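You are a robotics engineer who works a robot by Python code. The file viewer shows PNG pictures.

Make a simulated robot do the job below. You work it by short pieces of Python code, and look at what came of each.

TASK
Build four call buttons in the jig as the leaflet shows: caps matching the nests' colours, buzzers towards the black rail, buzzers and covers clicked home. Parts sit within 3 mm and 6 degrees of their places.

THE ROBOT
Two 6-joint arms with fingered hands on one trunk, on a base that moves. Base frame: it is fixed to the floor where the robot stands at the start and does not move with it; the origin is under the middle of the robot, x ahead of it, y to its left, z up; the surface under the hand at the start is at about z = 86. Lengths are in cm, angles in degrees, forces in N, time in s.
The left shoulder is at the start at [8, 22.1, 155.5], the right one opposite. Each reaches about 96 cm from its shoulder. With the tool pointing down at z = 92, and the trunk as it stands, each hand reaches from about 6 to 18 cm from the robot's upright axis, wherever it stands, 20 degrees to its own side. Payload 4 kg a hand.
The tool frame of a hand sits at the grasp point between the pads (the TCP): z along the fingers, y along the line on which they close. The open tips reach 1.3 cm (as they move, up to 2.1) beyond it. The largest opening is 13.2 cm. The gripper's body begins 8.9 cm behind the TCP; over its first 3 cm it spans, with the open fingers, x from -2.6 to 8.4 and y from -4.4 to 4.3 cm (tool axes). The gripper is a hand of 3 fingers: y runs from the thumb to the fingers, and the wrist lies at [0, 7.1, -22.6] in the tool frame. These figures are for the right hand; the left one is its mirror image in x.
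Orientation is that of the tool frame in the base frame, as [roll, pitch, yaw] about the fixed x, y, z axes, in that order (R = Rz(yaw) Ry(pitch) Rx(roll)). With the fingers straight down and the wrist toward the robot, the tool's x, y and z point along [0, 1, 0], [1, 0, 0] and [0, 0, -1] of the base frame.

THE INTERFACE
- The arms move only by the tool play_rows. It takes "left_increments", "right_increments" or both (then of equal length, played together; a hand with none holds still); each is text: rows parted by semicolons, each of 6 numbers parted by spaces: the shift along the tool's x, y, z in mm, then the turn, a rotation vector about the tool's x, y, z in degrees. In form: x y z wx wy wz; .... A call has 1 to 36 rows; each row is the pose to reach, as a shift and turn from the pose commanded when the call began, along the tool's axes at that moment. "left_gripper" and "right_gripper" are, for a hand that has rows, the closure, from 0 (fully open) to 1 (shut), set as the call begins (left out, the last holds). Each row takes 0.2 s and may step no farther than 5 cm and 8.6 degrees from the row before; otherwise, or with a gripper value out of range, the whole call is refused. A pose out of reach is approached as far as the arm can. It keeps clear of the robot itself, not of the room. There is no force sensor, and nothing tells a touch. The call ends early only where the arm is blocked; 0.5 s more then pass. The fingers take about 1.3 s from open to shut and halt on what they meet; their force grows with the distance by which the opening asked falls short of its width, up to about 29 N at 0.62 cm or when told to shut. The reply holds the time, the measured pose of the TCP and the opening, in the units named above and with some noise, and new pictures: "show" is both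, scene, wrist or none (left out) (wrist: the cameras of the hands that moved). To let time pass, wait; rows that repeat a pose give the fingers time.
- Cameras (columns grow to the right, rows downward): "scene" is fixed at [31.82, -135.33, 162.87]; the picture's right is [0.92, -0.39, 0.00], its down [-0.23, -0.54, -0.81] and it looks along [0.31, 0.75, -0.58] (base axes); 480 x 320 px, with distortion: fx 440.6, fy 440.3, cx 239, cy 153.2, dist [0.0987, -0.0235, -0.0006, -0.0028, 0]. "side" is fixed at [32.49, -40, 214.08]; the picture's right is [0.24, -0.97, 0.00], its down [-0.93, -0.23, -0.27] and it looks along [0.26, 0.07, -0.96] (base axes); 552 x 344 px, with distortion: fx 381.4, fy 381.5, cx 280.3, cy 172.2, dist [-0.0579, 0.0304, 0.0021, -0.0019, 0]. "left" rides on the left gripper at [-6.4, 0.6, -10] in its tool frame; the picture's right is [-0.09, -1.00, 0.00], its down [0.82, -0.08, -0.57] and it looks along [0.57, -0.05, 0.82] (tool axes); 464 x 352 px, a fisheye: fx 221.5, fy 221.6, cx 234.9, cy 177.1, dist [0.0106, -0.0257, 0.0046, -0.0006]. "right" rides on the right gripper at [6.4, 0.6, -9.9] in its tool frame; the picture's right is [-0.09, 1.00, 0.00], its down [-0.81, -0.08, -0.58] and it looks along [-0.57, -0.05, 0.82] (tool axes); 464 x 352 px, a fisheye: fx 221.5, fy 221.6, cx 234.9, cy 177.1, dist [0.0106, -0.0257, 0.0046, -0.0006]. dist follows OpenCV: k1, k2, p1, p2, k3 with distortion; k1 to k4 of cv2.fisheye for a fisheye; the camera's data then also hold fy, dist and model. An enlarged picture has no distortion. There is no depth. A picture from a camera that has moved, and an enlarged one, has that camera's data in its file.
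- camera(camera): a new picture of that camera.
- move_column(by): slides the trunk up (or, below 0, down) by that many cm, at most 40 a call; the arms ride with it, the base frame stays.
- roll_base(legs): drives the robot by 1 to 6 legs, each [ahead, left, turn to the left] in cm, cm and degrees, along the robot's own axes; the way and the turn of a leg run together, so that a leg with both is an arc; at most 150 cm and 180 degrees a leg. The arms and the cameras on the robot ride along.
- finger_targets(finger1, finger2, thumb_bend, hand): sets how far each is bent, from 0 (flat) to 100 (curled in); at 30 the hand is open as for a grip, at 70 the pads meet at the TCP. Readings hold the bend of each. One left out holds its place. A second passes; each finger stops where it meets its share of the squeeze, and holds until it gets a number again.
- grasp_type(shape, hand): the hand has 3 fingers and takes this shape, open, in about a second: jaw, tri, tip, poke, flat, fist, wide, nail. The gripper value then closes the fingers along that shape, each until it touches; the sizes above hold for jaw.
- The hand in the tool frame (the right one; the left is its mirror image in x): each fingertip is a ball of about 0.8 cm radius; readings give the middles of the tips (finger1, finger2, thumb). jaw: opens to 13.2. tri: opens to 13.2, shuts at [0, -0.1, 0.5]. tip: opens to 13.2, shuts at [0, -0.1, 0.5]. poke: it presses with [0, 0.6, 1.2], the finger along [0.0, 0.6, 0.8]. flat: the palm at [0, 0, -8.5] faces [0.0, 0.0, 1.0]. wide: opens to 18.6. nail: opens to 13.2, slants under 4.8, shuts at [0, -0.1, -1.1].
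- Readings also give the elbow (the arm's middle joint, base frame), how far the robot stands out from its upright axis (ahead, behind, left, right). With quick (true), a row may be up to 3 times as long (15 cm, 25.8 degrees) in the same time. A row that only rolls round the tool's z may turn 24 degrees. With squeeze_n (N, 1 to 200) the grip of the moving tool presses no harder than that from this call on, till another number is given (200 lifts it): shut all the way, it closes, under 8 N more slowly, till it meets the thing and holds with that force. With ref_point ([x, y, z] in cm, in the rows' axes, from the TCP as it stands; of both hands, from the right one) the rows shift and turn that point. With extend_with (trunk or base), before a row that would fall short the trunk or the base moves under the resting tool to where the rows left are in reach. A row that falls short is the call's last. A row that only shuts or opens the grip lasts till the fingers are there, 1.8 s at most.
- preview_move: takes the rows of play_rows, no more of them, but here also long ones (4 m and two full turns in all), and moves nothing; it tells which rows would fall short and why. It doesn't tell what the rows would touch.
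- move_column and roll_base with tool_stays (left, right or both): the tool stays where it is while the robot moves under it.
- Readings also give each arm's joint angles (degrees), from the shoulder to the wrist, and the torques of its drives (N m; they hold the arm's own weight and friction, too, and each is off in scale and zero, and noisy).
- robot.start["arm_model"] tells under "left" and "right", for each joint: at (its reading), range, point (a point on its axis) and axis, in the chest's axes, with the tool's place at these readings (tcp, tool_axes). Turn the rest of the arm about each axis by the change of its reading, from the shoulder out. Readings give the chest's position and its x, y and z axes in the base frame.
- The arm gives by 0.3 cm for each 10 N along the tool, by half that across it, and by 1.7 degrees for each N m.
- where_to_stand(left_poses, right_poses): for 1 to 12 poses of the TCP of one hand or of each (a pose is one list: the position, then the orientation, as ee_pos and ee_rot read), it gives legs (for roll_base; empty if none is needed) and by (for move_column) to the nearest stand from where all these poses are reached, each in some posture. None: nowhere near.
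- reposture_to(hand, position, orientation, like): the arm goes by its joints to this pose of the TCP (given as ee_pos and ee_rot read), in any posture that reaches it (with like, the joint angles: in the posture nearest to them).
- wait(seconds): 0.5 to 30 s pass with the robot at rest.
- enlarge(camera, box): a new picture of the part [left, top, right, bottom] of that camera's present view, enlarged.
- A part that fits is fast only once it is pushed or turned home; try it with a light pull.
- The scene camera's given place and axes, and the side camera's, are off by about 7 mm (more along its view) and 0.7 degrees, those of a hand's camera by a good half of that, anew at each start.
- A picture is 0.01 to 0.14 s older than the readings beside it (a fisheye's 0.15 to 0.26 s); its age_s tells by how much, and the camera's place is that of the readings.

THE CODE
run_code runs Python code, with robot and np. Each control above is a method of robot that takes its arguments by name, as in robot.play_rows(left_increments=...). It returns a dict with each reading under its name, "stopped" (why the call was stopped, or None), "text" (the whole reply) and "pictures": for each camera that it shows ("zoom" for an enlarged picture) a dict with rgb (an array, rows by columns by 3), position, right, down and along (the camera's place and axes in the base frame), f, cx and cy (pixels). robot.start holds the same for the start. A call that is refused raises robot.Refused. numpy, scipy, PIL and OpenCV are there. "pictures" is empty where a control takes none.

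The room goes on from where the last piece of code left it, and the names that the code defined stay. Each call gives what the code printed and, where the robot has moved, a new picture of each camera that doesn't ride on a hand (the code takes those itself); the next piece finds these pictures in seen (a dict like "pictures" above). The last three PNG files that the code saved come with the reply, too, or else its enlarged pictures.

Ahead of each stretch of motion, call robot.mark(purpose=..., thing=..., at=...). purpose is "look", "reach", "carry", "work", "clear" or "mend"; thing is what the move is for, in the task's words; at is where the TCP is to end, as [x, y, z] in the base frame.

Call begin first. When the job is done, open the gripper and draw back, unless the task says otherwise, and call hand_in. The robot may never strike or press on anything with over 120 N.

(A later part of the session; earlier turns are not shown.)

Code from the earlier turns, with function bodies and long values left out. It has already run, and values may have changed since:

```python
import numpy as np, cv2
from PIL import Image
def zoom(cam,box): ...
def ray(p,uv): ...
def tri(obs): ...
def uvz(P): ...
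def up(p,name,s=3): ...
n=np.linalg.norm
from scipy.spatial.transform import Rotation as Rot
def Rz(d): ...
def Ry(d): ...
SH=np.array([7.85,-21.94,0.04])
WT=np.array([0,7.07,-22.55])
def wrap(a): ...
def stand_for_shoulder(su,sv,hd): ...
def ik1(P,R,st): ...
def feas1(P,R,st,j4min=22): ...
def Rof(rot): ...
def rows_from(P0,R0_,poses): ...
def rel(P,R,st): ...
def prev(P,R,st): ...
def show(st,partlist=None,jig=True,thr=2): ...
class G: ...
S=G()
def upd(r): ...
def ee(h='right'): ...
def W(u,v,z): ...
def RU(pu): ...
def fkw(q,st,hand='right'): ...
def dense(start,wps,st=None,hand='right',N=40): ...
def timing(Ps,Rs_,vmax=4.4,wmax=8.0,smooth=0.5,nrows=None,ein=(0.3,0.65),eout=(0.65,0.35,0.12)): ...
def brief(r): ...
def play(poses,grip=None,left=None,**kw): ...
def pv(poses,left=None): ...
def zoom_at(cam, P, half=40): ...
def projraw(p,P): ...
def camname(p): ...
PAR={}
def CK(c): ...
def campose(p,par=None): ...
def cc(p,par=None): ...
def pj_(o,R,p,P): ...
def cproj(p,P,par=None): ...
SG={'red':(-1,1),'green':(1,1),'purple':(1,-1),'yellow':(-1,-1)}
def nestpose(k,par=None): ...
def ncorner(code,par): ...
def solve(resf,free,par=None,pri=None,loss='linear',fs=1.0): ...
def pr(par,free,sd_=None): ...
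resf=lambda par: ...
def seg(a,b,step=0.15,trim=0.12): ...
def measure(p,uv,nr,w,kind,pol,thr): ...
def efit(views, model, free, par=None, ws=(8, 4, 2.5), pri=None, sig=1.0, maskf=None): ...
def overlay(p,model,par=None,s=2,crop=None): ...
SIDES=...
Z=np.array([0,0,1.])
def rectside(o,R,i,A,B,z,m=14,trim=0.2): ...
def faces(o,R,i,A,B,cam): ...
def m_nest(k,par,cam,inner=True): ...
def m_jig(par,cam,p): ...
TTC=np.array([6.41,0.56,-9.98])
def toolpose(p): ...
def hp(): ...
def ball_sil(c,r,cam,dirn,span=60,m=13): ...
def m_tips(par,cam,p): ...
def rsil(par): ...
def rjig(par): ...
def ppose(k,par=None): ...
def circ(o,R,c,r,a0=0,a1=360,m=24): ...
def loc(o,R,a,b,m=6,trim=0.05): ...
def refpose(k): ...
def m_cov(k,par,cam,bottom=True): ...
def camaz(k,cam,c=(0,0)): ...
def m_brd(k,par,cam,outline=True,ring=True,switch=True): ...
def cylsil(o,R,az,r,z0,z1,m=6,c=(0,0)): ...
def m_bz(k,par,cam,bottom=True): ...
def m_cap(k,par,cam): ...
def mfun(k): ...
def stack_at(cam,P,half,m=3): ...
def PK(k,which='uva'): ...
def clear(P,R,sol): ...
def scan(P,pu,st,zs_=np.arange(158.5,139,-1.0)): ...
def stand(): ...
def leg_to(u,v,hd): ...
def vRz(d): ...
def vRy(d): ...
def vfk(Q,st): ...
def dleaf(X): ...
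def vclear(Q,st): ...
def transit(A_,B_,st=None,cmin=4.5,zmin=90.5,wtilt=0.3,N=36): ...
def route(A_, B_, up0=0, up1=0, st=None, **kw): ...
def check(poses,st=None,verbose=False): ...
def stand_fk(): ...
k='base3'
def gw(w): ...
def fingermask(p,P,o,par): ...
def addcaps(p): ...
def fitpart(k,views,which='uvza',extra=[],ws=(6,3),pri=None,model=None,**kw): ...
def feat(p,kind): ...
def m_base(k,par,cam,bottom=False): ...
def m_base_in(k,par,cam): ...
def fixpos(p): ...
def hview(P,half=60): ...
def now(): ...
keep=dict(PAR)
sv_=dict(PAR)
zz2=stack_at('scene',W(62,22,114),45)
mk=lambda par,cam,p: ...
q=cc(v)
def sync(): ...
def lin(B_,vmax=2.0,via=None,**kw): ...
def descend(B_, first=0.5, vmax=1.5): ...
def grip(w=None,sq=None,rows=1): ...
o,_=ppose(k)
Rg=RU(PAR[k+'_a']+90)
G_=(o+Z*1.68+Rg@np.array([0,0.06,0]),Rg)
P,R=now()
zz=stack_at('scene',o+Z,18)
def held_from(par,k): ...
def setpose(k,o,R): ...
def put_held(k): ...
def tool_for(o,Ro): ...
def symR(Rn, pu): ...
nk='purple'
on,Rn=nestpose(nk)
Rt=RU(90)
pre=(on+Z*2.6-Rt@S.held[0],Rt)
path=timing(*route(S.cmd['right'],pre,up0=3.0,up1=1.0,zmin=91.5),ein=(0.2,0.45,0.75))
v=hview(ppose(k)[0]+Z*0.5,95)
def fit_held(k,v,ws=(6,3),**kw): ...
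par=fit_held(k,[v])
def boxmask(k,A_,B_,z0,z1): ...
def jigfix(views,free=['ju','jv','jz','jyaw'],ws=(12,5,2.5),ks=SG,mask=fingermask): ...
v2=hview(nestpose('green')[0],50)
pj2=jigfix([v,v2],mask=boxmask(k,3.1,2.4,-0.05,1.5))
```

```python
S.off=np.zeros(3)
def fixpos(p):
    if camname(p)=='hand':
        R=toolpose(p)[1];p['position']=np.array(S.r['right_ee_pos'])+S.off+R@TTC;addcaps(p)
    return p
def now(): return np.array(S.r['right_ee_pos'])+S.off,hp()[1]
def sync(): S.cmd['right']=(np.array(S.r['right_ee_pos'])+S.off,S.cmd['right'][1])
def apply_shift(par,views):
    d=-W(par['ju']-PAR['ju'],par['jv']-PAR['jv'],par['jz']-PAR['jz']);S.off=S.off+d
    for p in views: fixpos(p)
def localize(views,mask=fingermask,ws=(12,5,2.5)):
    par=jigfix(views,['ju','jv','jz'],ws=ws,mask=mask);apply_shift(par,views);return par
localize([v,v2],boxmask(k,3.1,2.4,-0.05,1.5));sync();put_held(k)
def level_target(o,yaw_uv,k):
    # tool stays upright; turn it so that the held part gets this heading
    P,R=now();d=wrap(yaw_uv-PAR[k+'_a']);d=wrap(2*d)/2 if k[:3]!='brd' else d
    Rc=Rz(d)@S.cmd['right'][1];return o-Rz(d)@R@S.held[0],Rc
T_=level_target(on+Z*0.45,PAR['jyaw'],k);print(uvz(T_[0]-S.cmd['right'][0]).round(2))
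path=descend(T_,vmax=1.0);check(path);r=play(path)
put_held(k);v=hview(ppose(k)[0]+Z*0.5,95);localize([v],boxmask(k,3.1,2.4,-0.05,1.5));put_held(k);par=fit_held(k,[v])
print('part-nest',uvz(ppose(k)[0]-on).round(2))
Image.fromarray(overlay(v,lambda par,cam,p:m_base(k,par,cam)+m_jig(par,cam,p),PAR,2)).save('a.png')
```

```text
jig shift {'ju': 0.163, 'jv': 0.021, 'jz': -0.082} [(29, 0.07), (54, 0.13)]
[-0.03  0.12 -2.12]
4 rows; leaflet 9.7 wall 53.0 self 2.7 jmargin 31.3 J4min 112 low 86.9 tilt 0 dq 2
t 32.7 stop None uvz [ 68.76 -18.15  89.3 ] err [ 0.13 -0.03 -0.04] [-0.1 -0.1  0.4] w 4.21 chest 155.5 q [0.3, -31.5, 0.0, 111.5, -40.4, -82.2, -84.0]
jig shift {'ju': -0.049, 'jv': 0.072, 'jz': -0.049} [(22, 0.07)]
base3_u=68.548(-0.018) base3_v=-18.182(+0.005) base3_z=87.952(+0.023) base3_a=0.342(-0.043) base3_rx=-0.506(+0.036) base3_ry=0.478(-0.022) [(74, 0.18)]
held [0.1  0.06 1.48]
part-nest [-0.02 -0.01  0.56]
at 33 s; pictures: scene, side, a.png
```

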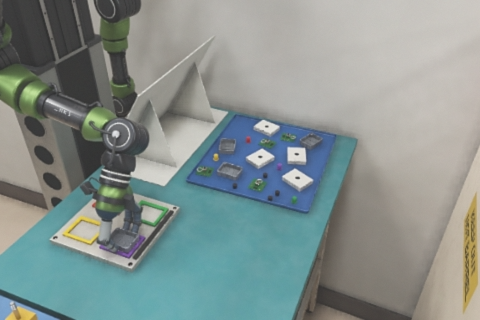

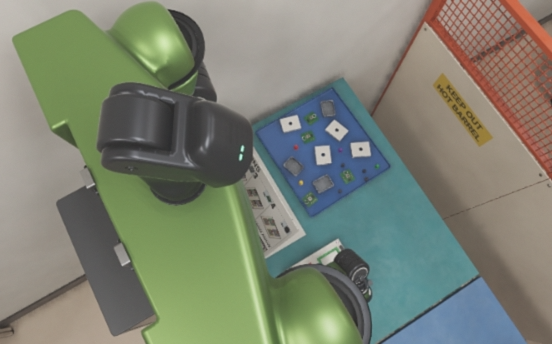

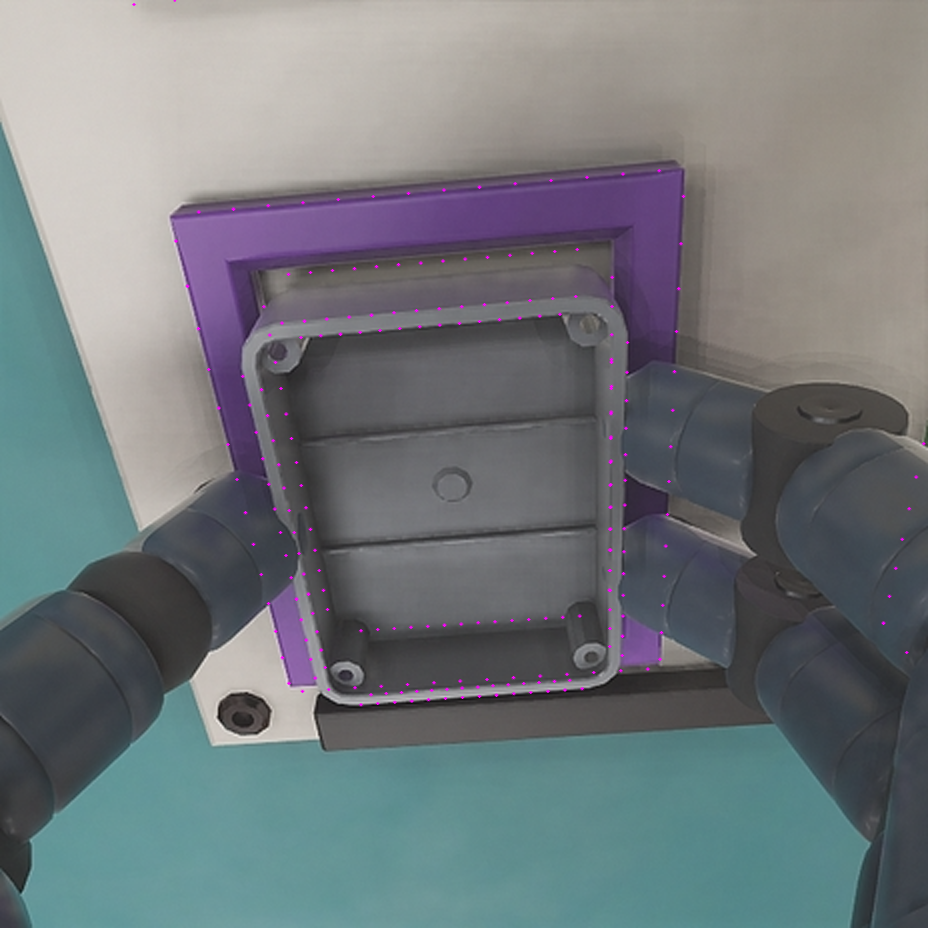

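```python
def m_nest(k,par,cam,inner=True):
    o,R=nestpose(k,par);o0,R0_=nestpose(k);E=[]
    for i in range(4):
        nn=R0_@SIDES[i][0];f=faces(o0,R0_,i,3.87,3.17,cam)/(cam[2]-o0[2])
        if f<=0: E.append((*rectside(o,R,i,par['nA'],par['nB'],par['nh'],20),'grey',8,nn))
        else:
            E.append((*rectside(o,R,i,par['nA'],par['nB'],0,20),'grey',8,nn))
            if f>0.2: E.append((*rectside(o,R,i,par['nA'],par['nB'],par['nh'],20),'lum',4,-nn))
        if inner:
            f=faces(o0,R0_,i,3.05,2.35,cam);ang_=f/(cam[2]-o0[2])
            if ang_<0.8: E.append((*rectside(o,R,i,par['na'],par['nb'],0 if f<0 else par['nh2'],trim=0.5),'grey',8,-nn))
    return E
FILLED=set()
def m_rail(par,cam):
    return []
def m_jig(par,cam,p): return sum([m_nest(k,par,cam,inner=k not in FILLED) for k in SG],[])
def jigfix(views,free=['ju','jv','jz','jyaw'],ws=(12,5,2.5),mask=fingermask):
    par,sd_=efit(views,m_jig,free,ws=ws,maskf=mask)
    print('jig shift',{k:round(float(par[k]-PAR[k]),3) for k in free},efit.info);return par
robot.mark(purpose='clear',thing='base (housing) in the purple nest',at=S.cmd['right'][0].round(1).tolist())
r=grip(5.5);FILLED.add('purple')
setpose(k,on,Rn);v=hview(on+Z*0.5,95);v2=hview(nestpose('green')[0],50);localize([v,v2],boxmask(k,3.1,2.4,-0.05,1.5),ws=(8,4,2.5))
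par=fitpart(k,[v],which=['u','v','z','a','rx','ry'],ws=(6,3));PAR.update(par)
zz=stack_at('scene',on+Z,18)
Image.fromarray(np.hstack([overlay(v,lambda par,cam,p:m_base(k,par,cam)+m_jig(par,cam,p),par,1.5),cv2.resize(zz['rgb'],(1044,696),interpolation=cv2.INTER_CUBIC)])).save('a.png')
```

```text
t 34.1 stop None uvz [ 68.71 -18.15  89.24] err [ 0.1   0.01 -0.1 ] [-0.1  0.1  0.4] w 5.47 chest 155.54 q [0.2, -31.5, 0.0, 111.3, -40.5, -82.1, -83.7]
tips [[1.2, 3.57, 0.42], [-1.14, 3.58, 0.46], [-0.05, -3.58, 0.46]]
jig shift {'ju': -0.102, 'jv': -0.03, 'jz': 0.111} [(54, 0.26), (94, 0.28)]
base3_u=68.567(+0.000) base3_v=-18.195(-0.020) base3_z=87.448(+0.056) base3_a=0.013(-0.116) base3_rx=0.061(+0.061) base3_ry=-0.196(-0.196) [(97, 0.15)]
at 34 s; pictures: scene, side, a.png
```

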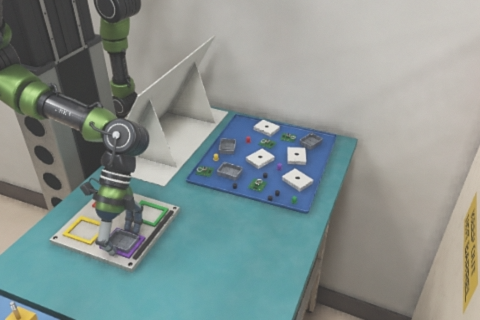

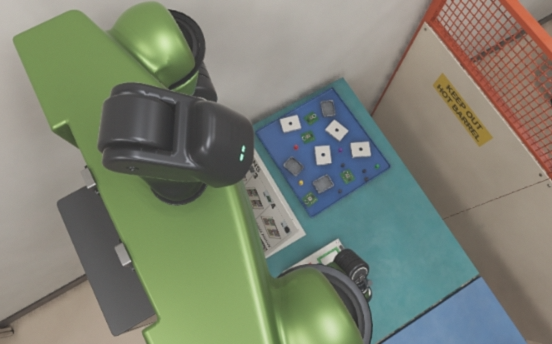

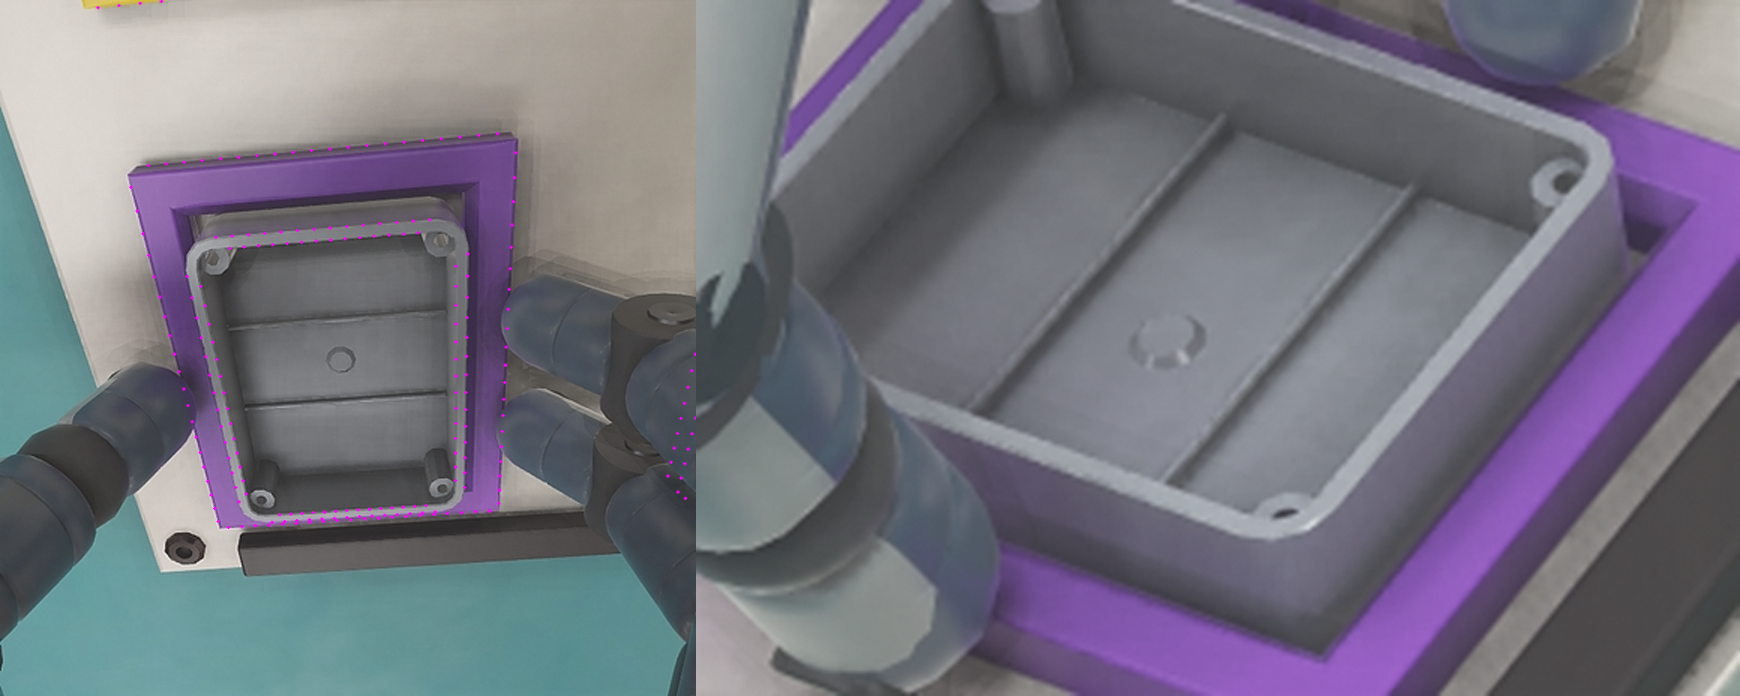

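```python
INN={'purple':{'base':'base3'}}
k='base4';o,_=ppose(k);dzc=-6.2;sync();S.st=stand_fk() if False else S.st
stl=(*S.st[:3],S.st[3]+dzc);Rg=RU(PAR[k+'_a']);print(PAR[k+'_a'])
pre=(o+Z*(5.0-dzc)+Rg@np.array([-0.4,0,0]),Rg)
path1=timing(*route(S.cmd['right'],pre,up0=2.0,zmin=92.5));check(path1);pv(path1)
Gp=(o+Z*1.85,Rg);check([(pre[0]+Z*dzc,Rg),Gp],stl,True)
on,Rn=nestpose('yellow');pl=(on+Z*4.3,RU(180))
path2=timing(*route(Gp,pl,up0=3,up1=1,st=stl,zmin=91.5));check(path2+[(on+Z*2,RU(180))],stl,True)
# preview of both, as if the trunk were lower
sub=path1[::2]+[(P-Z*dzc,R) for P,R in path2[3::2]+[(on+Z*2,RU(180))]]
print(len(sub));pv(sub)
```

```text
-111.93914258028873
30 rows; leaflet 4.4 wall 3.9 self 3.0 jmargin 4.8 J4min 43 low 88.1 tilt 27 dq 9
right hand would fall short: row 26 (row 26: the arm is stretched; short by 2.5 cm and 297.0 degrees; another posture of the arm reaches the last pose; with extend_with the robot looks for a place from which the rows are in reach)
right fingertips at the last pose, as now bent (base frame): [[92.2, -43.9, 97.0], [91.3, -41.6, 97.0], [98.4, -40.0, 97.1]]
0 [96.  39.  91.4] [-47.  39.  43.  19. -46. 149.] c5.6 w3.9 s18.9 low89.0 tilt0
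1 [96.3 38.8 88.3] [-46.  43.  30.  23. -37. 144.] c7.7 w4.0 s19.7 low85.9 tilt0
2 rows; leaflet 5.6 wall 3.9 self 18.9 jmargin 22.5 J4min 30 low 85.9 tilt 0 dq 13
0 [96.5 38.6 89.6] [-46.  41.  36.  22. -41. 146.] c6.7 w4.3 s19.4 low87.2 tilt0
1 [97.2 37.  91.7] [-44.  38.  44.  22. -49. 147.] c6.1 w5.9 s19.3 low89.3 tilt2
2 [98.6 33.1 93.2] [-39.  36.  51.  25. -56. 146.] c6.2 w9.8 s19.6 low90.6 tilt5
3 [99.5 28.9 94. ] [-35.  33.  57.  28. -63. 143.] c5.8 w14.1 s19.8 low91.3 tilt8
4 [99.8 24.5 94.4] [-30.  29.  64.  30. -68. 141.] c4.9 w18.5 s19.6 low91.7 tilt9
5 [99.5 20.1 94.4] [-26.  25.  71.  32. -73. 139.] c4.4 w22.9 s19.2 low91.7 tilt10
6 [98.8 15.8 94.4] [-22.  21.  77.  34. -76. 138.] c4.4 w27.3 s18.7 low91.6 tilt11
7 [97.7 11.5 94.3] [-17.  16.  83.  35. -79. 136.] c4.9 w31.7 s18.0 low91.5 tilt11
8 [96.3  7.3 94.3] [-13.  12.  89.  37. -81. 134.] c5.9 w36.0 s17.2 low91.5 tilt11
9 [94.7  3.3 94.3] [ -8.   8.  95.  38. -84. 133.] c7.2 w40.2 s16.3 low91.6 tilt11
10 [92.8 -0.7 94.5] [ -2.   4. 100.  40. -86. 131.] c8.3 w44.3 s15.3 low91.8 tilt12
11 [90.6 -4.5 94.8] [  4.  -0. 104.  41. -89. 129.] c9.3 w48.3 s14.3 low92.1 tilt12
12 [88.2 -8.2 95.2] [ 10.  -4. 109.  43. -91. 127.] c10.0 w52.2 s12.9 low92.4 tilt12
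13 [ 85.4 -11.6  95.6] [ 18.  -8. 113.  44. -94. 125.] c10.4 w52.9 s10.6 low92.8 tilt12
14 [ 82.4 -14.7  96. ] [ 25. -11. 117.  45. -97. 122.] c10.5 w51.7 s8.2 low93.2 tilt12
15 [ 79.  -17.5  96.3] [ 34. -15. 121.  47. -99. 119.] c10.3 w49.9 s5.8 low93.5 tilt13
16 [ 75.3 -19.8  96.4] [  44.  -19.  124.   48. -101.  115.] c9.7 w47.3 s3.4 low93.6 tilt12
17 [ 71.2 -21.4  96.3] [  55.  -24.  127.   48. -103.  110.] c8.9 w43.7 s2.2 low93.4 tilt12
18 [ 67.2 -22.   95.7] [  67.  -30.  130.   47. -102.  104.] c7.7 w39.2 s2.8 low92.9 tilt10
19 [ 63.9 -21.6  94.9] [  77.  -36.  132.   46. -100.   97.] c6.7 w34.9 s4.7 low92.2 tilt8
20 [ 61.1 -20.3  93.8] [ 86. -42. 133.  43. -96.  90.] c5.7 w30.8 s7.4 low91.3 tilt5
21 [ 59.6 -19.2  92.9] [ 92. -47. 134.  41. -92.  85.] c5.0 w28.5 s9.6 low90.5 tilt2
22 [ 58.8 -18.4  92.1] [ 95. -49. 133.  40. -89.  82.] c4.3 w27.4 s11.0 low89.7 tilt0
23 [ 58.5 -18.2  91.7] [ 96. -50. 133.  40. -88.  81.] c4.1 w27.1 s11.3 low89.3 tilt0
24 [ 58.5 -18.2  89.4] [ 96. -49. 128.  40. -86.  79.] c3.8 w27.6 s11.2 low87.0 tilt0
25 rows; leaflet 3.8 wall 4.3 self 2.2 jmargin 10.9 J4min 36 low 87.0 tilt 13 dq 12
27
right hand would fall short: row 14 (row 14: the arm is stretched; short by 5.1 cm and 293.0 degrees; another posture of the arm reaches the last pose; with extend_with the robot looks for a place from which the rows are in reach)
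right fingertips at the last pose, as now bent (base frame): [[24.6, -52.9, 95.1], [26.3, -51.2, 95.1], [30.5, -57.2, 95.2]]
at 34 s; pictures: scene, side
```

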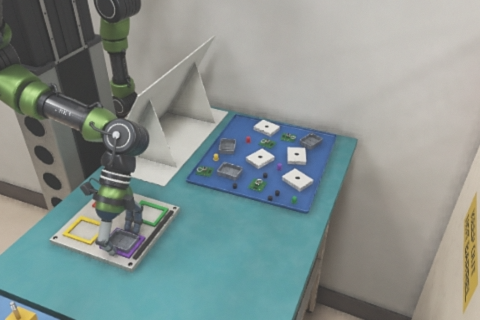

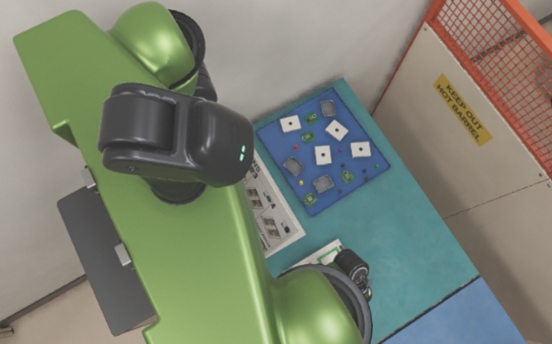

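```python
def rows_from(P0,R0_,poses):
    out=[];last=np.zeros(3)
    for P,R in poses:
        d=R0_.T@(np.array(P)-P0)*10;w=np.degrees(Rot.from_matrix(R0_.T@R).as_rotvec())
        if n(w)>60:
            w2=w-360*w/n(w)
            if n(w2-last)<n(w-last): w=w2
        last=w;out.append(' '.join('%.3f'%a for a in np.r_[d,w]))
    return ';'.join(out)
pv(path1);pv(sub)
W_=np.array([[float(a) for a in r_.split()] for r_ in rows_from(*S.cmd['right'],path1).split(';')]);print(n(np.diff(W_[:,3:],axis=0),axis=1).round(1))
```

```text
every row is in reach
right fingertips at the last pose, as now bent (base frame): [[92.2, -43.9, 97.0], [91.3, -41.6, 97.0], [98.4, -40.0, 97.1]]
every row is in reach
right fingertips at the last pose, as now bent (base frame): [[24.6, -52.9, 95.1], [26.3, -51.2, 95.1], [30.5, -57.2, 95.2]]
[4.9 7.9 7.9 7.9 7.9 7.9 7.9 7.9 7.9 7.9 7.9 8.  8.  8.1 8.1 8.2 8.3 8.3
 8.3 8.3 8.3 8.2 8.1 8.  7.9 8.  5.4 3.  1. ]
at 34 s; pictures: scene, side
```

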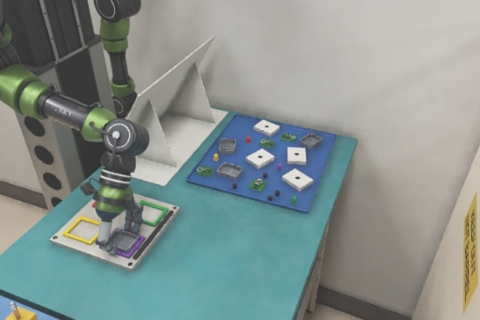

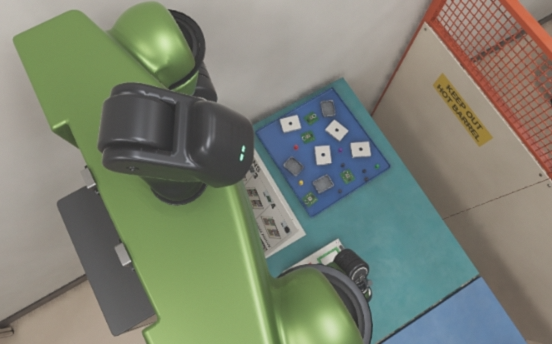

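```python
def column(by,stay=False):
    z0=S.r['chest position'][2]
    r=upd(robot.move_column(by=float(by),**({'tool_stays':'right'} if stay else {})))
    if not stay:S.cmd['right']=(S.cmd['right'][0]+Z*by,S.cmd['right'][1])
    S.st=(*S.st[:3],S.st[3]+by);brief(r);return r
robot.mark(purpose='reach',thing='base (housing) in the far corner of the tray',at=Gp[0].round(1).tolist())
r=play(path1,grip=gw(6.9));S.off=np.zeros(3)
r=column(dzc)
def find_base(k,v):
    par=fitpart(k,v,which='uva',ws=(18,8,4),model=lambda par,cam,p:m_base_in(k,par,cam));PAR.update(par)
    par=fitpart(k,v,ws=(4,2.5));PAR.update(par)
v=hview(o+Z*1.4,90);find_base(k,[v])
def m_cov(k,par,cam,bottom=False):
    o,R=ppose(k,par);o0,R0_=refpose(k);E=[]
    for i in range(4):
        nn=R0_@SIDES[i][0];E.append((*rectside(o,R,i,par['cA'],par['cB'],par['ch'],16,0.2),'lum',5,-nn))
    P,T=circ(o,R,(0,0,par['ch']),par['cr']);E.append((P,T,'lum',5,np.cross(T,Z)));return E
v2=hview(ppose('cov2')[0]+Z*1.2,70);pc=fitpart('cov2',[v,v2],ws=(14,6,3))
P,R=now();print(r['right_fingertips'])
oc,Rc=ppose('cov2',pc);print('base in tool',(R.T@(ppose(k)[0]-P)).round(2),'cover corners',[(R.T@(oc+Rc@np.array([a*3.25,b*2.55,1.2])-P)).round(2).tolist() for a,b in((-1,1),(-1,-1))])
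Image.fromarray(overlay(v,lambda par,cam,p:m_base(k,par,cam)+m_cov('cov2',par,cam),pc,2)).save('a.png')
```

```text
t 41.5 stop None uvz [95.96 39.08 97.36] err [ 0.06  0.09 -0.29] [ 0.2  0.4 -0.1] w 6.86 chest 155.53 q [-46.5, 38.9, 0.0, 42.7, 19.3, -45.6, 149.6]
t 42.9 stop None uvz [95.95 38.93 91.37] err [-0.05 -0.01 -0.08] [ 0.2  0.3 -0.1] w 6.86 chest 149.24 q [-46.5, 38.7, 0.0, 43.3, 19.2, -45.9, 149.7]
base4_u=96.496(+0.151) base4_v=38.672(-0.151) base4_a=-111.948(-0.009) [(54, 0.44)]
base4_u=96.515(+0.019) base4_v=38.660(-0.012) base4_z=86.510(+0.060) base4_a=-111.993(-0.045) [(105, 0.12)]
cov2_u=94.710(+0.163) cov2_v=29.821(-0.172) cov2_z=86.622(+0.172) cov2_a=-71.371(+0.112) [(10, 0.18), (70, 0.19)]
[[1.21, 4.18, 0.53], [-1.22, 4.17, 0.48], [0.02, -4.48, 0.39]]
base in tool [0.65 0.02 4.86] cover corners [[2.11, 4.77, 3.56], [-1.76, 8.1, 3.59]]
at 43 s; pictures: scene, side, a.png
```

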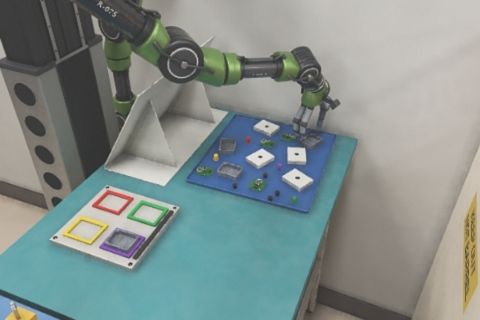

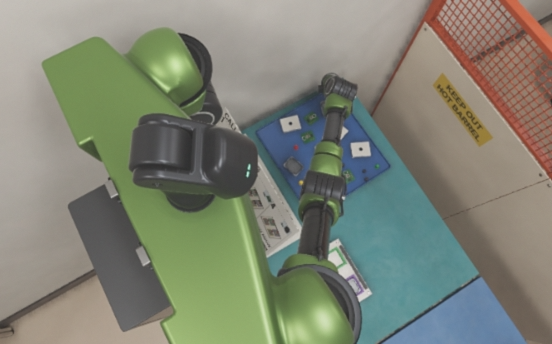

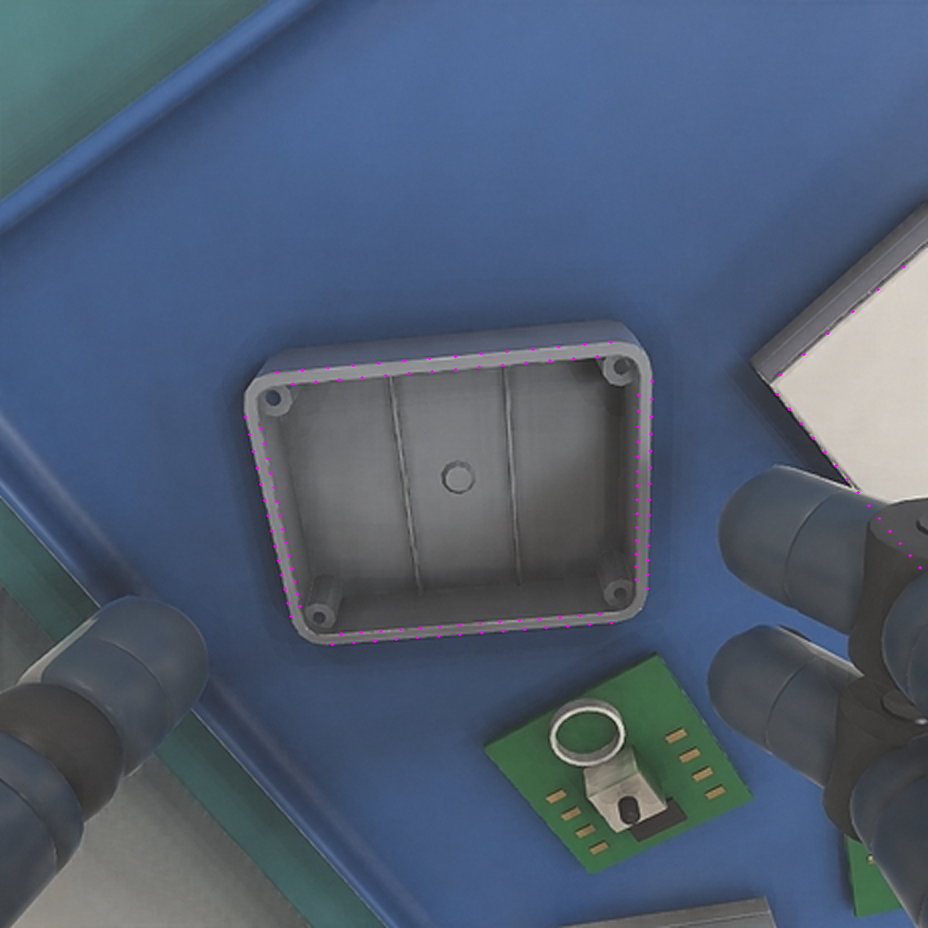

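```python
def grasp_pose(k,pu_off,offs,h):
    o,_=ppose(k);P,R=now();pu=np.degrees(np.arctan2(R[1,1],R[0,1]))+45.7
    d=wrap(2*(PAR[k+'_a']+pu_off-pu))/2;Rc=Rz(d)@S.cmd['right'][1]
    return o+Z*h-RU(pu+d)@np.array([offs[0],offs[1],0]),Rc
def after_grip_base(k):
    v=hview(ppose(k)[0]+Z*1.4,90);par=fit_held(k,[v]);return v
sync();G_=grasp_pose(k,0,(0.45,0.1),1.82);path=descend(G_);check(path)
r=play(path);r=grip(sq=8);va=after_grip_base(k)
ok=5.3<r['right_width']<6.2 and abs(PAR[k+'_rx'])<4 and abs(PAR[k+'_ry'])<4
ims=[overlay(va,lambda par,cam,p:m_base(k,par,cam),PAR,1.5)]
def carry_base(k,nk,pu,**kw):
    on,Rn=nestpose(nk);Rt=RU(pu);pre=(on+Z*2.4-Rt@S.held[0],Rt);sync()
    path=timing(*route(S.cmd['right'],pre,up0=3.0,up1=1.0,zmin=91.5,**kw),ein=(0.2,0.45,0.75));check(path);pv(path)
    robot.mark(purpose='carry',thing=f'base (housing) to the {nk} nest',at=(on+Z*2).round(1).tolist())
    r=play(path);return look_base(k,nk)
def look_base(k,nk):
    S.off=np.zeros(3);put_held(k);v=hview(ppose(k)[0]+Z*0.5,95);fit_held(k,[v])
    other={'red':'green','green':'red','yellow':'purple','purple':'yellow'}[nk];other2={'red':'yellow','green':'purple','yellow':'red','purple':'green'}[nk]
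    vs=[v,hview(nestpose(other)[0],50),hview(nestpose(other2)[0],50)]
    localize(vs,boxmask(k,3.1,2.4,-0.05,1.5));put_held(k);sync();print('part-nest',uvz(ppose(k)[0]-nestpose(nk)[0]).round(2),round(PAR[k+'_a'],1))
    return overlay(v,lambda par,cam,p:m_base(k,par,cam)+m_jig(par,cam,p),PAR,1.5)
if ok: ims.append(carry_base(k,'yellow',180))
Image.fromarray(np.hstack(ims)).save('a.png')
```

```text
4 rows; leaflet 5.8 wall 3.9 self 19.0 jmargin 23.5 J4min 30 low 85.9 tilt 0 dq 5
t 44.0 stop None uvz [96.14 38.82 88.23] err [-0.07 -0.07 -0.1 ] [ 0.2  0.4 -0.2] w 6.86 chest 149.34 q [-46.3, 42.7, 0.0, 30.7, 22.8, -37.9, 144.8]
t 45.3 stop None uvz [96.14 38.82 88.21] err [-0.07 -0.07 -0.12] [ 0.2  0.4 -0.2] w 5.6 chest 149.34 q [-46.3, 42.6, 0.0, 30.7, 22.9, -37.8, 144.8]
tips [[1.17, 3.53, 0.54], [-1.22, 3.6, 0.55], [0.04, -3.66, 0.43]]
base4_u=96.562(+0.047) base4_v=38.717(+0.057) base4_z=86.386(-0.124) base4_a=-112.110(-0.117) base4_rx=0.029(+0.029) base4_ry=0.141(+0.141) [(68, 0.18)]
held [ 0.45 -0.07  1.82]
25 rows; leaflet 3.9 wall 4.2 self 2.2 jmargin 9.9 J4min 35 low 86.6 tilt 13 dq 12
every row is in reach
right fingertips at the last pose, as now bent (base frame): [[24.9, -52.4, 91.3], [26.6, -50.8, 91.3], [30.8, -56.7, 91.4]]
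t 51.4 stop None uvz [ 58.55 -17.69  91.7 ] err [ 0.11 -0.03  0.09] [0.2 0.1 0.2] w 0.03 chest 149.35 q [95.7, -50.8, 0.0, 133.1, 39.6, -87.9, 80.7]
base4_u=8.536(-50.076) base4_v=-6.880(+11.248) base4_z=-159.484(-249.360) base4_a=-180.967(-1.138) base4_rx=-0.000(-0.126) base4_ry=-0.000(-0.143) [(13, 0.06)]
held [ -9.69  49.11 251.41]
jig shift {'ju': 0.201, 'jv': 0.099, 'jz': -0.213} [(130, 0.23), (72, 0.1), (27, 0.4)]
part-nest [ -50.18   11.22 -246.66] 179.0
at 51 s; pictures: scene, side, a.png
```

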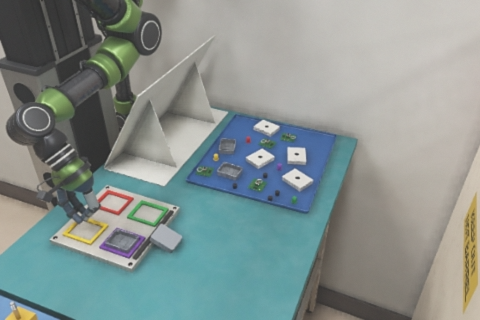

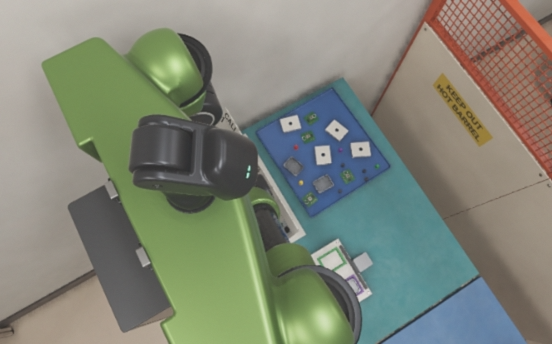

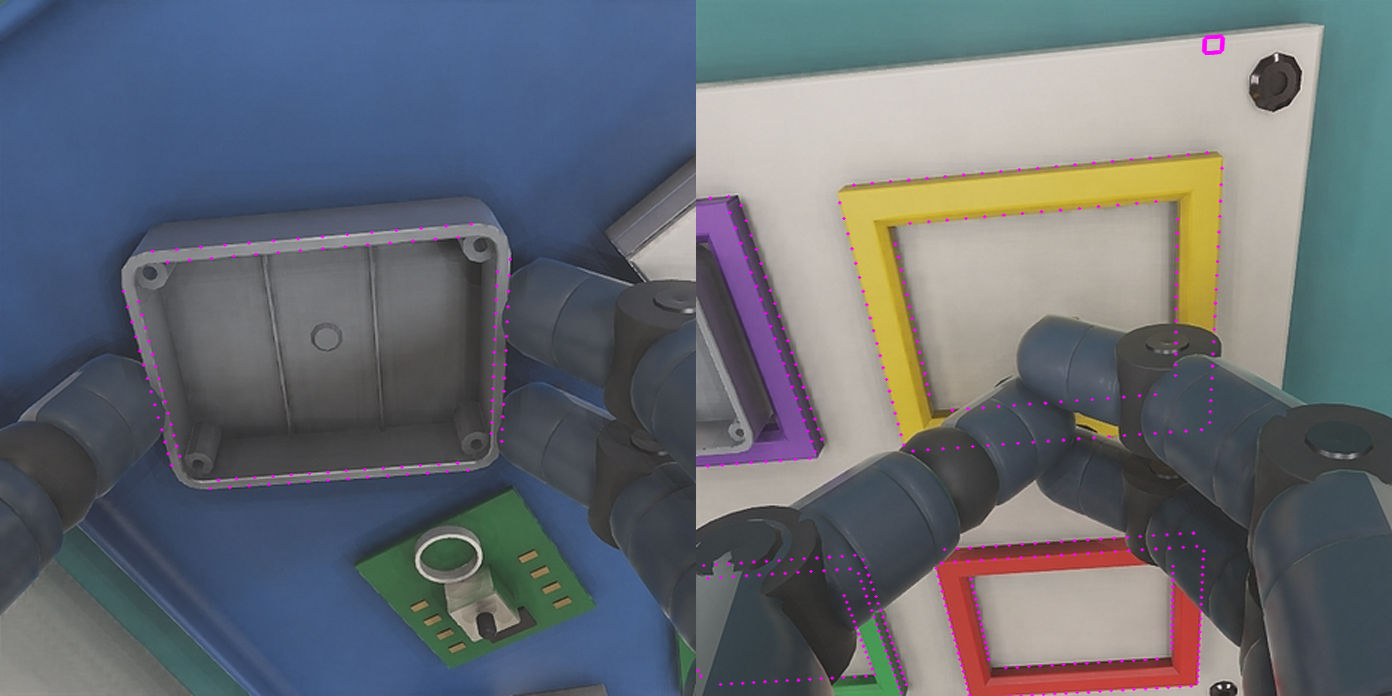

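```python
S.off=np.zeros(3);sync()
Xg,e=tri([(cc(zoom('scene',[0,0,480,320])),(166,236)),(cc(zoom('side',[0,0,552,344])),(362,262))]);print(uvz(Xg),e)
za=stack_at('scene',Xg,30);zb=stack_at('side',Xg,36);zc=hview(Xg,40)
up(za,'a.png',2.5);up(zb,'b.png',2);up(zc,'c.png',2)
```

```text
[ 77.54357861 -13.67539516  89.20958183] [np.float64(0.004983659488018942), np.float64(0.004983659488022754)]
at 51 s; pictures: a.png, b.png, c.png
```

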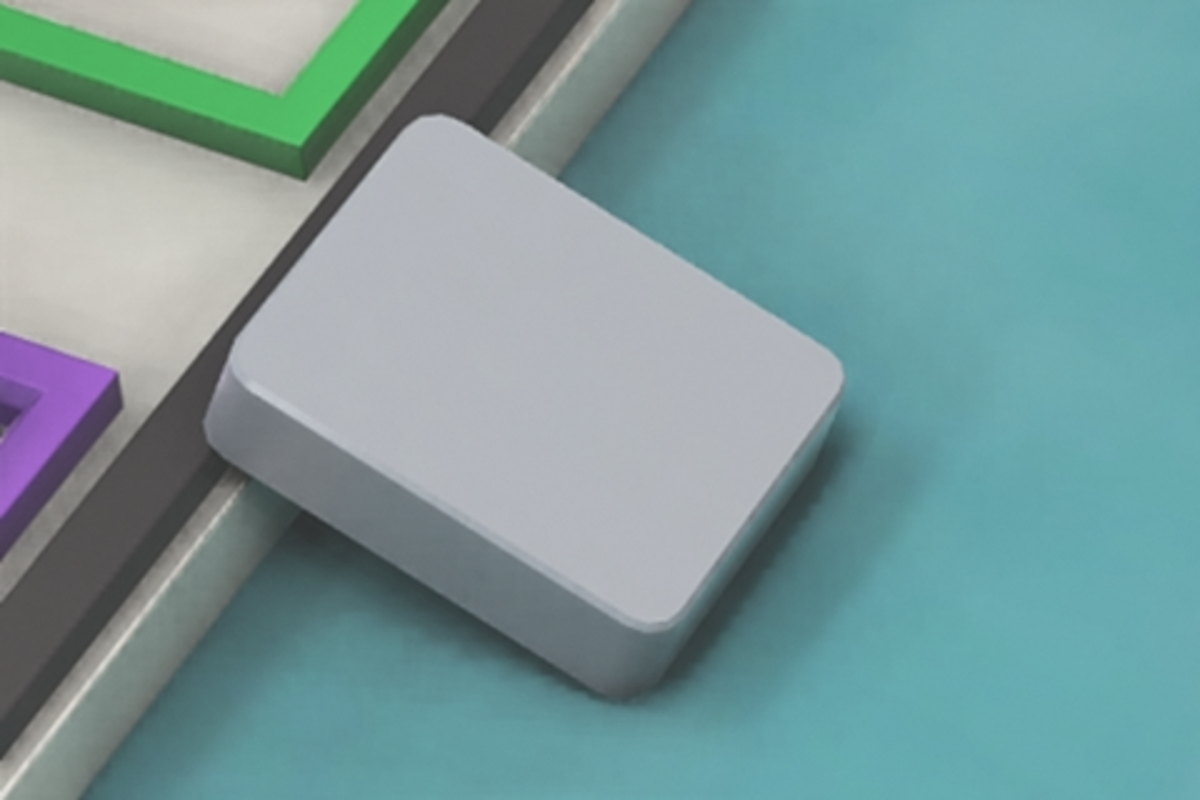

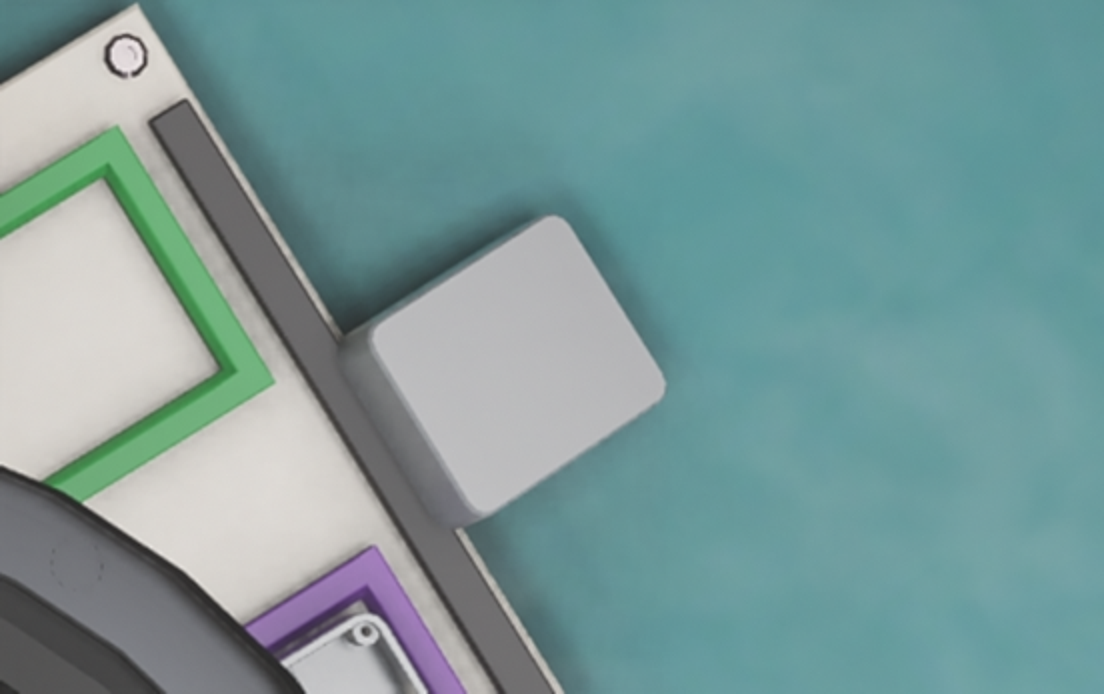

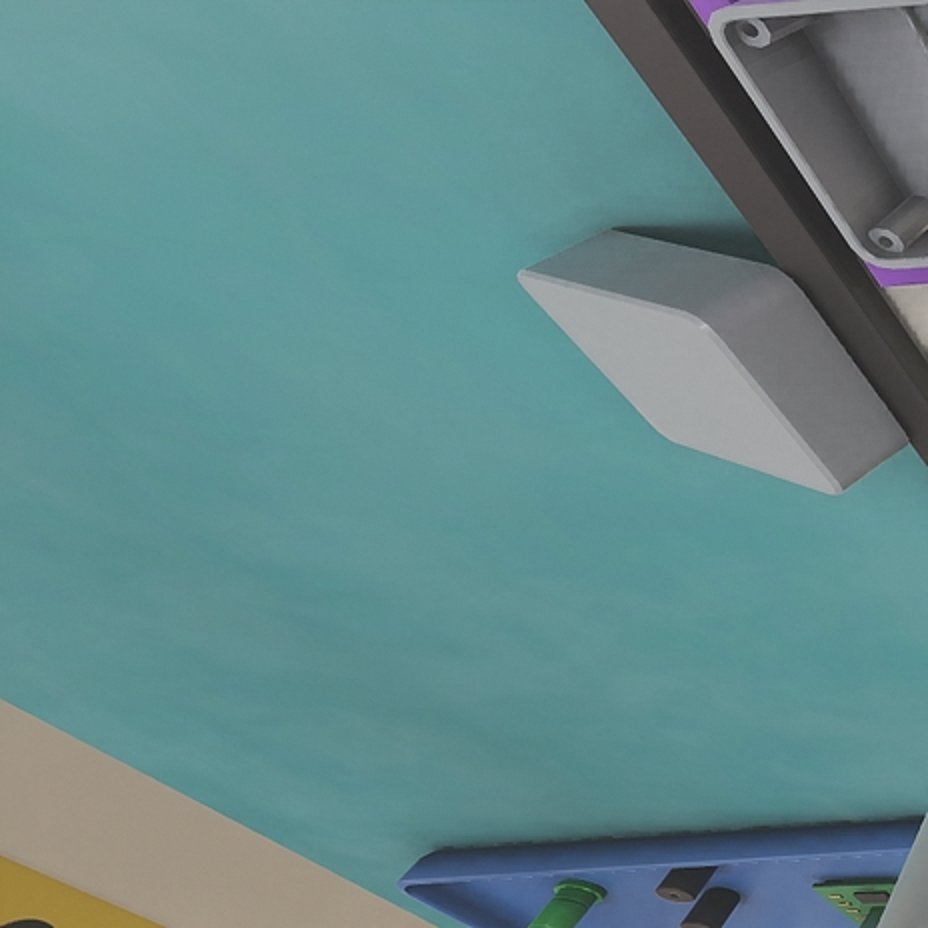

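```python
def m_box(k,par,cam,A_,B_,H_,trim=0.7):
    o,R=ppose(k,par);o0,R0_=refpose(k);c=R0_.T@(cam-o0);E=[]
    for i in range(4):
        f=faces(o0,R0_,i,A_,B_,cam)>0
        for z,fz in ((0,c[2]<0),(H_,c[2]>H_)):
            if f!=fz: E.append((*rectside(o,R,i,A_,B_,z,14,trim),'rgb',5))
    return E
k='base4';PAR.update({k+'_u':77.4,k+'_v':-13.7,k+'_z':88.5,k+'_a':0.0,k+'_rx':0.0,k+'_ry':180+18.})
# corners of the up-turned floor, by hand
cs=[((432,108),(367,333)),((850,372),(558,208)),((660,636),(671,392)),((226,368),(476,523))]
Xs=np.array([tri([(cc(za),(np.array(a_)+.5)/2.5-.5),(cc(zb),(np.array(b_)+.5)/2-.5)])[0] for a_,b_ in cs]);print(uvz(Xs).round(2))
c=uvz(Xs.mean(0));PAR.update({k+'_u':c[0],k+'_v':c[1],k+'_z':c[2]})
mb=lambda par,cam,p:m_box(k,par,cam,3,2.3,1.45)
par=fitpart(k,[za,zb],which=['u','v','z','a','rx','ry'],ws=(10,5,3),model=mb);PAR.update(par)
o,Ro=ppose(k);print(uvz(o),uvz(Ro.T).round(3))
Image.fromarray(np.hstack([overlay(z,mb,PAR,1.5)[:480] for z in (za,zb)])).save('a.png')
def Rt_(pu,t): # tool heading pu, leaned by t about its closing axis
    return RU(pu)@Ry(t)
stT1=(*stand_for_shoulder(52,-16.8,-45.7),157.5);cen=o+Ro@np.array([0,0,0.72]);print('centre',uvz(cen))
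for t_ in(-30,-35,-40):
    R=Rt_(90,t_);print(t_,uvz(R[:,2]).round(2),'cam low',uvz(cen+R@np.array([8.4,0.6,-8.9])).round(1));check([(cen-R[:,2]*0.5,R)],stT1,True)
for uv_ in[(90,-8),(94,-6)]:
  for t_ in(60,70):
    R=Rt_(-90,t_);P=W(*uv_,88.8);print(t_,uvz(R[:,2]).round(2),'wrist',uvz(P+R@WT).round(1));check([(P,R)],stT1,True)
```

```text
[[ 74.42 -11.12  89.4 ]
 [ 79.82 -11.12  87.3 ]
 [ 79.81 -15.55  87.35]
 [ 74.33 -15.53  89.3 ]]
base4_u=77.088(-0.005) base4_v=-13.276(+0.052) base4_z=88.319(-0.020) base4_a=5.842(+5.842) base4_rx=9.920(+9.920) base4_ry=200.870(+2.870) [(54, 0.13), (35, 0.29)]
[ 77.08792422 -13.27643785  88.31861405] [[-0.933  0.     0.36 ]
 [-0.007  1.    -0.018]
 [-0.36  -0.019 -0.933]]
centre [ 76.82890923 -13.29007885  87.64695554]
-30 [ 0.5  -0.   -0.87] cam low [ 65.1 -12.7  91.2]
0 [ 76.6 -13.3  88.1] [-38. -28.  98. -48. -83. -28.] c4.7 w48.1 s11.7 low84.9 tilt30
1 rows; leaflet 4.7 wall 48.1 self 11.7 jmargin 32.2 J4min 98 low 84.9 tilt 30 dq 0
-35 [ 0.57 -0.   -0.82] cam low [ 64.8 -12.7  90.1]
0 [ 76.5 -13.3  88.1] [-42. -29.  97. -51. -82. -21.] c4.3 w48.1 s12.2 low84.8 tilt35
1 rows; leaflet 4.3 wall 48.1 self 12.2 jmargin 32.7 J4min 97 low 84.8 tilt 35 dq 0
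-40 [ 0.64  0.   -0.77] cam low [ 64.7 -12.7  89.1]
0 [ 76.5 -13.3  88. ] [-47. -29.  95. -54. -83. -12.] c4.0 w48.1 s12.7 low84.7 tilt40
1 rows; leaflet 4.0 wall 48.1 self 12.7 jmargin 32.3 J4min 95 low 84.7 tilt 40 dq 0
60 [ 0.87  0.   -0.5 ] wrist [ 70.5 -15.1 100.1]
0 [90.  -8.  88.8] [ -5. -19.  78.  94. -35.  -2.] c16.1 w50.5 s5.9 low85.4 tilt60
1 rows; leaflet 16.1 wall 50.5 self 5.9 jmargin 46.6 J4min 78 low 85.4 tilt 60 dq 0
70 [ 0.94  0.   -0.34] wrist [ 68.8 -15.1  96.5]
0 [90.  -8.  88.8] [ -6. -18.  69. 116. -39. -30.] c16.3 w50.5 s6.5 low85.5 tilt70
1 rows; leaflet 16.3 wall 50.5 self 6.5 jmargin 47.9 J4min 69 low 85.5 tilt 70 dq 0
60 [ 0.87  0.   -0.5 ] wrist [ 74.5 -13.1 100.1]
0 [94.  -6.  88.8] [ -9. -14.  74.  94. -32.   0.] c15.6 w48.5 s8.2 low85.4 tilt60
1 rows; leaflet 15.6 wall 48.5 self 8.2 jmargin 52.3 J4min 74 low 85.4 tilt 60 dq 0
70 [ 0.94  0.   -0.34] wrist [ 72.8 -13.1  96.5]
0 [94.  -6.  88.8] [-10. -12.  65. 119. -35. -31.] c15.6 w48.5 s9.0 low85.5 tilt70
1 rows; leaflet 15.6 wall 48.5 self 9.0 jmargin 44.7 J4min 65 low 85.5 tilt 70 dq 0
at 51 s; pictures: a.png
```

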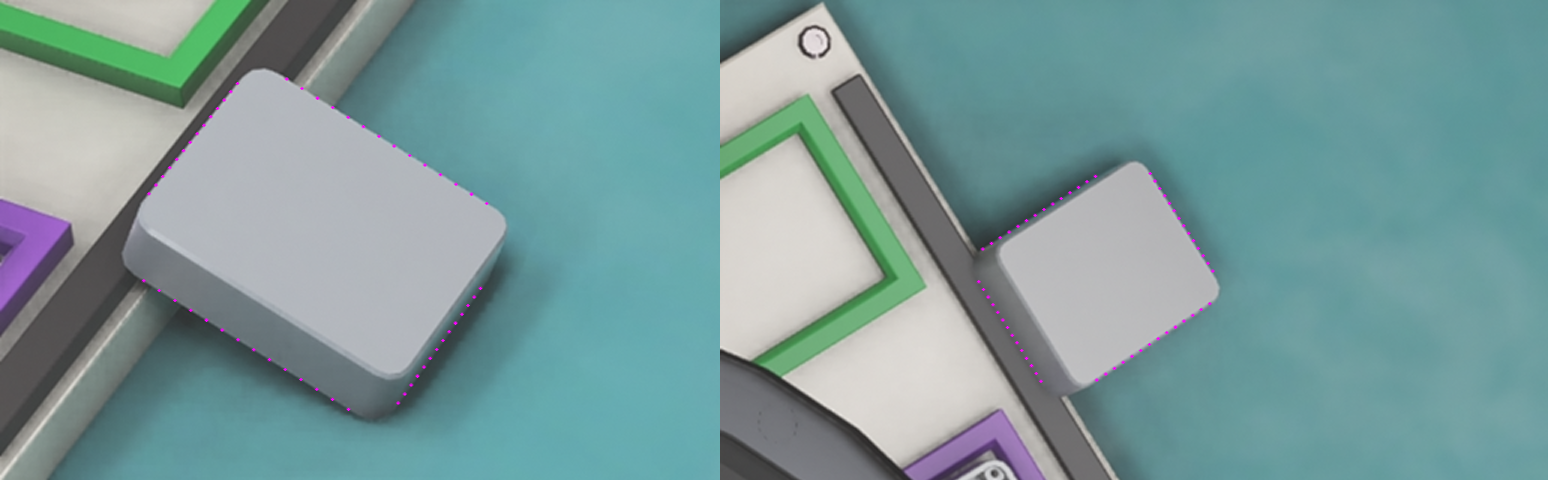

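```python
robot.mark(purpose='mend',thing='fallen base (housing)',at=cen.round(1).tolist())
r=column(8.2)
lg=leg_to(44.15,5.0,-45.7);lg[2]=0.0;print(lg)
r=upd(robot.roll_base(legs=[lg]));print(r['stopped'],r['robot x, y, heading'])
r=upd(robot.grasp_type(shape='tip',hand='right'));print(r['text'])
def stand_fk():
    P,R=now();p,Rk=[a[0] for a in vfk(np.array([S.r['right_joint angles']]),(0,0,0,0))[:2]];Rb=R@Rk.T;h=np.degrees(np.arctan2(Rb[1,0],Rb[0,0]));o=P-Rz(h)@p;return (o[0],o[1],h,o[2])
S.st=stand_fk();S.cmd['right']=now();print(S.st,'shoulder',uvz(np.r_[S.st[:2],0]+Rz(S.st[2])@SH))
P,R=now();za=stack_at('scene',P-R[:,2]*3,45);zb=hview(P,150)
Image.fromarray(np.hstack([cv2.resize(za['rgb'],(1044,696),interpolation=cv2.INTER_CUBIC),cv2.resize(zb['rgb'],(696,696),interpolation=cv2.INTER_CUBIC)])).save('a.png')
```

```text
t 53.1 stop None uvz [ 58.56 -17.68  99.96] err [0.02 0.   0.06] [0.2 0.1 0.2] w 0.03 chest 157.57 q [95.4, -50.7, 0.0, 133.0, 39.6, -87.6, 80.9]
[0.06977913640977142, -6.103530704370137, 0.0]
None [34.38, -28.42, -45.5]
time_s: 55.8
left_ee_pos: [40.04, 3.26, 66.62]
left_ee_rot: [177.7, 0.0, 36.4]
left_width: 13.2
left_shape: jaw
left_bend: [30.0, 30.0, 30.0]
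left_fingertips: [[-1.17, 7.3, 0.47], [1.24, 7.43, 0.49], [0.02, -7.46, 0.44]]
left_joint angles: [-7.9, -31.5, 0.0, 30.7, -0.2, -37.0, 0.0]
left_joint torques: [0.25, -7.13, -0.36, -2.38, 0.07, -0.43, 0.0]
left_elbow: [46.36, -5.11, 123.29]
right_ee_pos: [24.05, -58.33, 99.93]
right_ee_rot: [179.8, 0.1, -135.5]
right_width: 13.1
right_shape: tip
right_bend: [32.0, 32.0, 30.0]
right_fingertips: [[1.23, 7.08, 0.59], [-1.21, 7.01, 0.59], [0.02, -6.89, 0.67]]
right_joint angles: [95.4, -50.7, 0.0, 133.1, 39.6, -87.8, 81.0]
right_joint torques: [0.04, -6.37, -0.5, 6.83, 0.44, 0.0, 0.02]
right_elbow: [45.02, -32.59, 130.87]
trunk travel left (down, up): [-82.8, 1.2]
robot x, y, heading: [34.38, -28.41, -45.5]
stands out: [29.0, 29.0, 30.3, 37.6]
chest position: [34.46, -27.96, 157.57]
chest axes: [[0.6995, -0.7147, 0.0003], [0.7147, 0.6995, -0.0009], [0.0004, 0.0008, 1.0]]
(np.float64(34.60793363199885), np.float64(-28.14787466757494), np.float64(-45.6384313572705), np.float64(157.43492125572786)) shoulder [ 5.21895109e+01 -1.68218112e+01  4.00000000e-02]
at 56 s; pictures: scene, side, a.png
```

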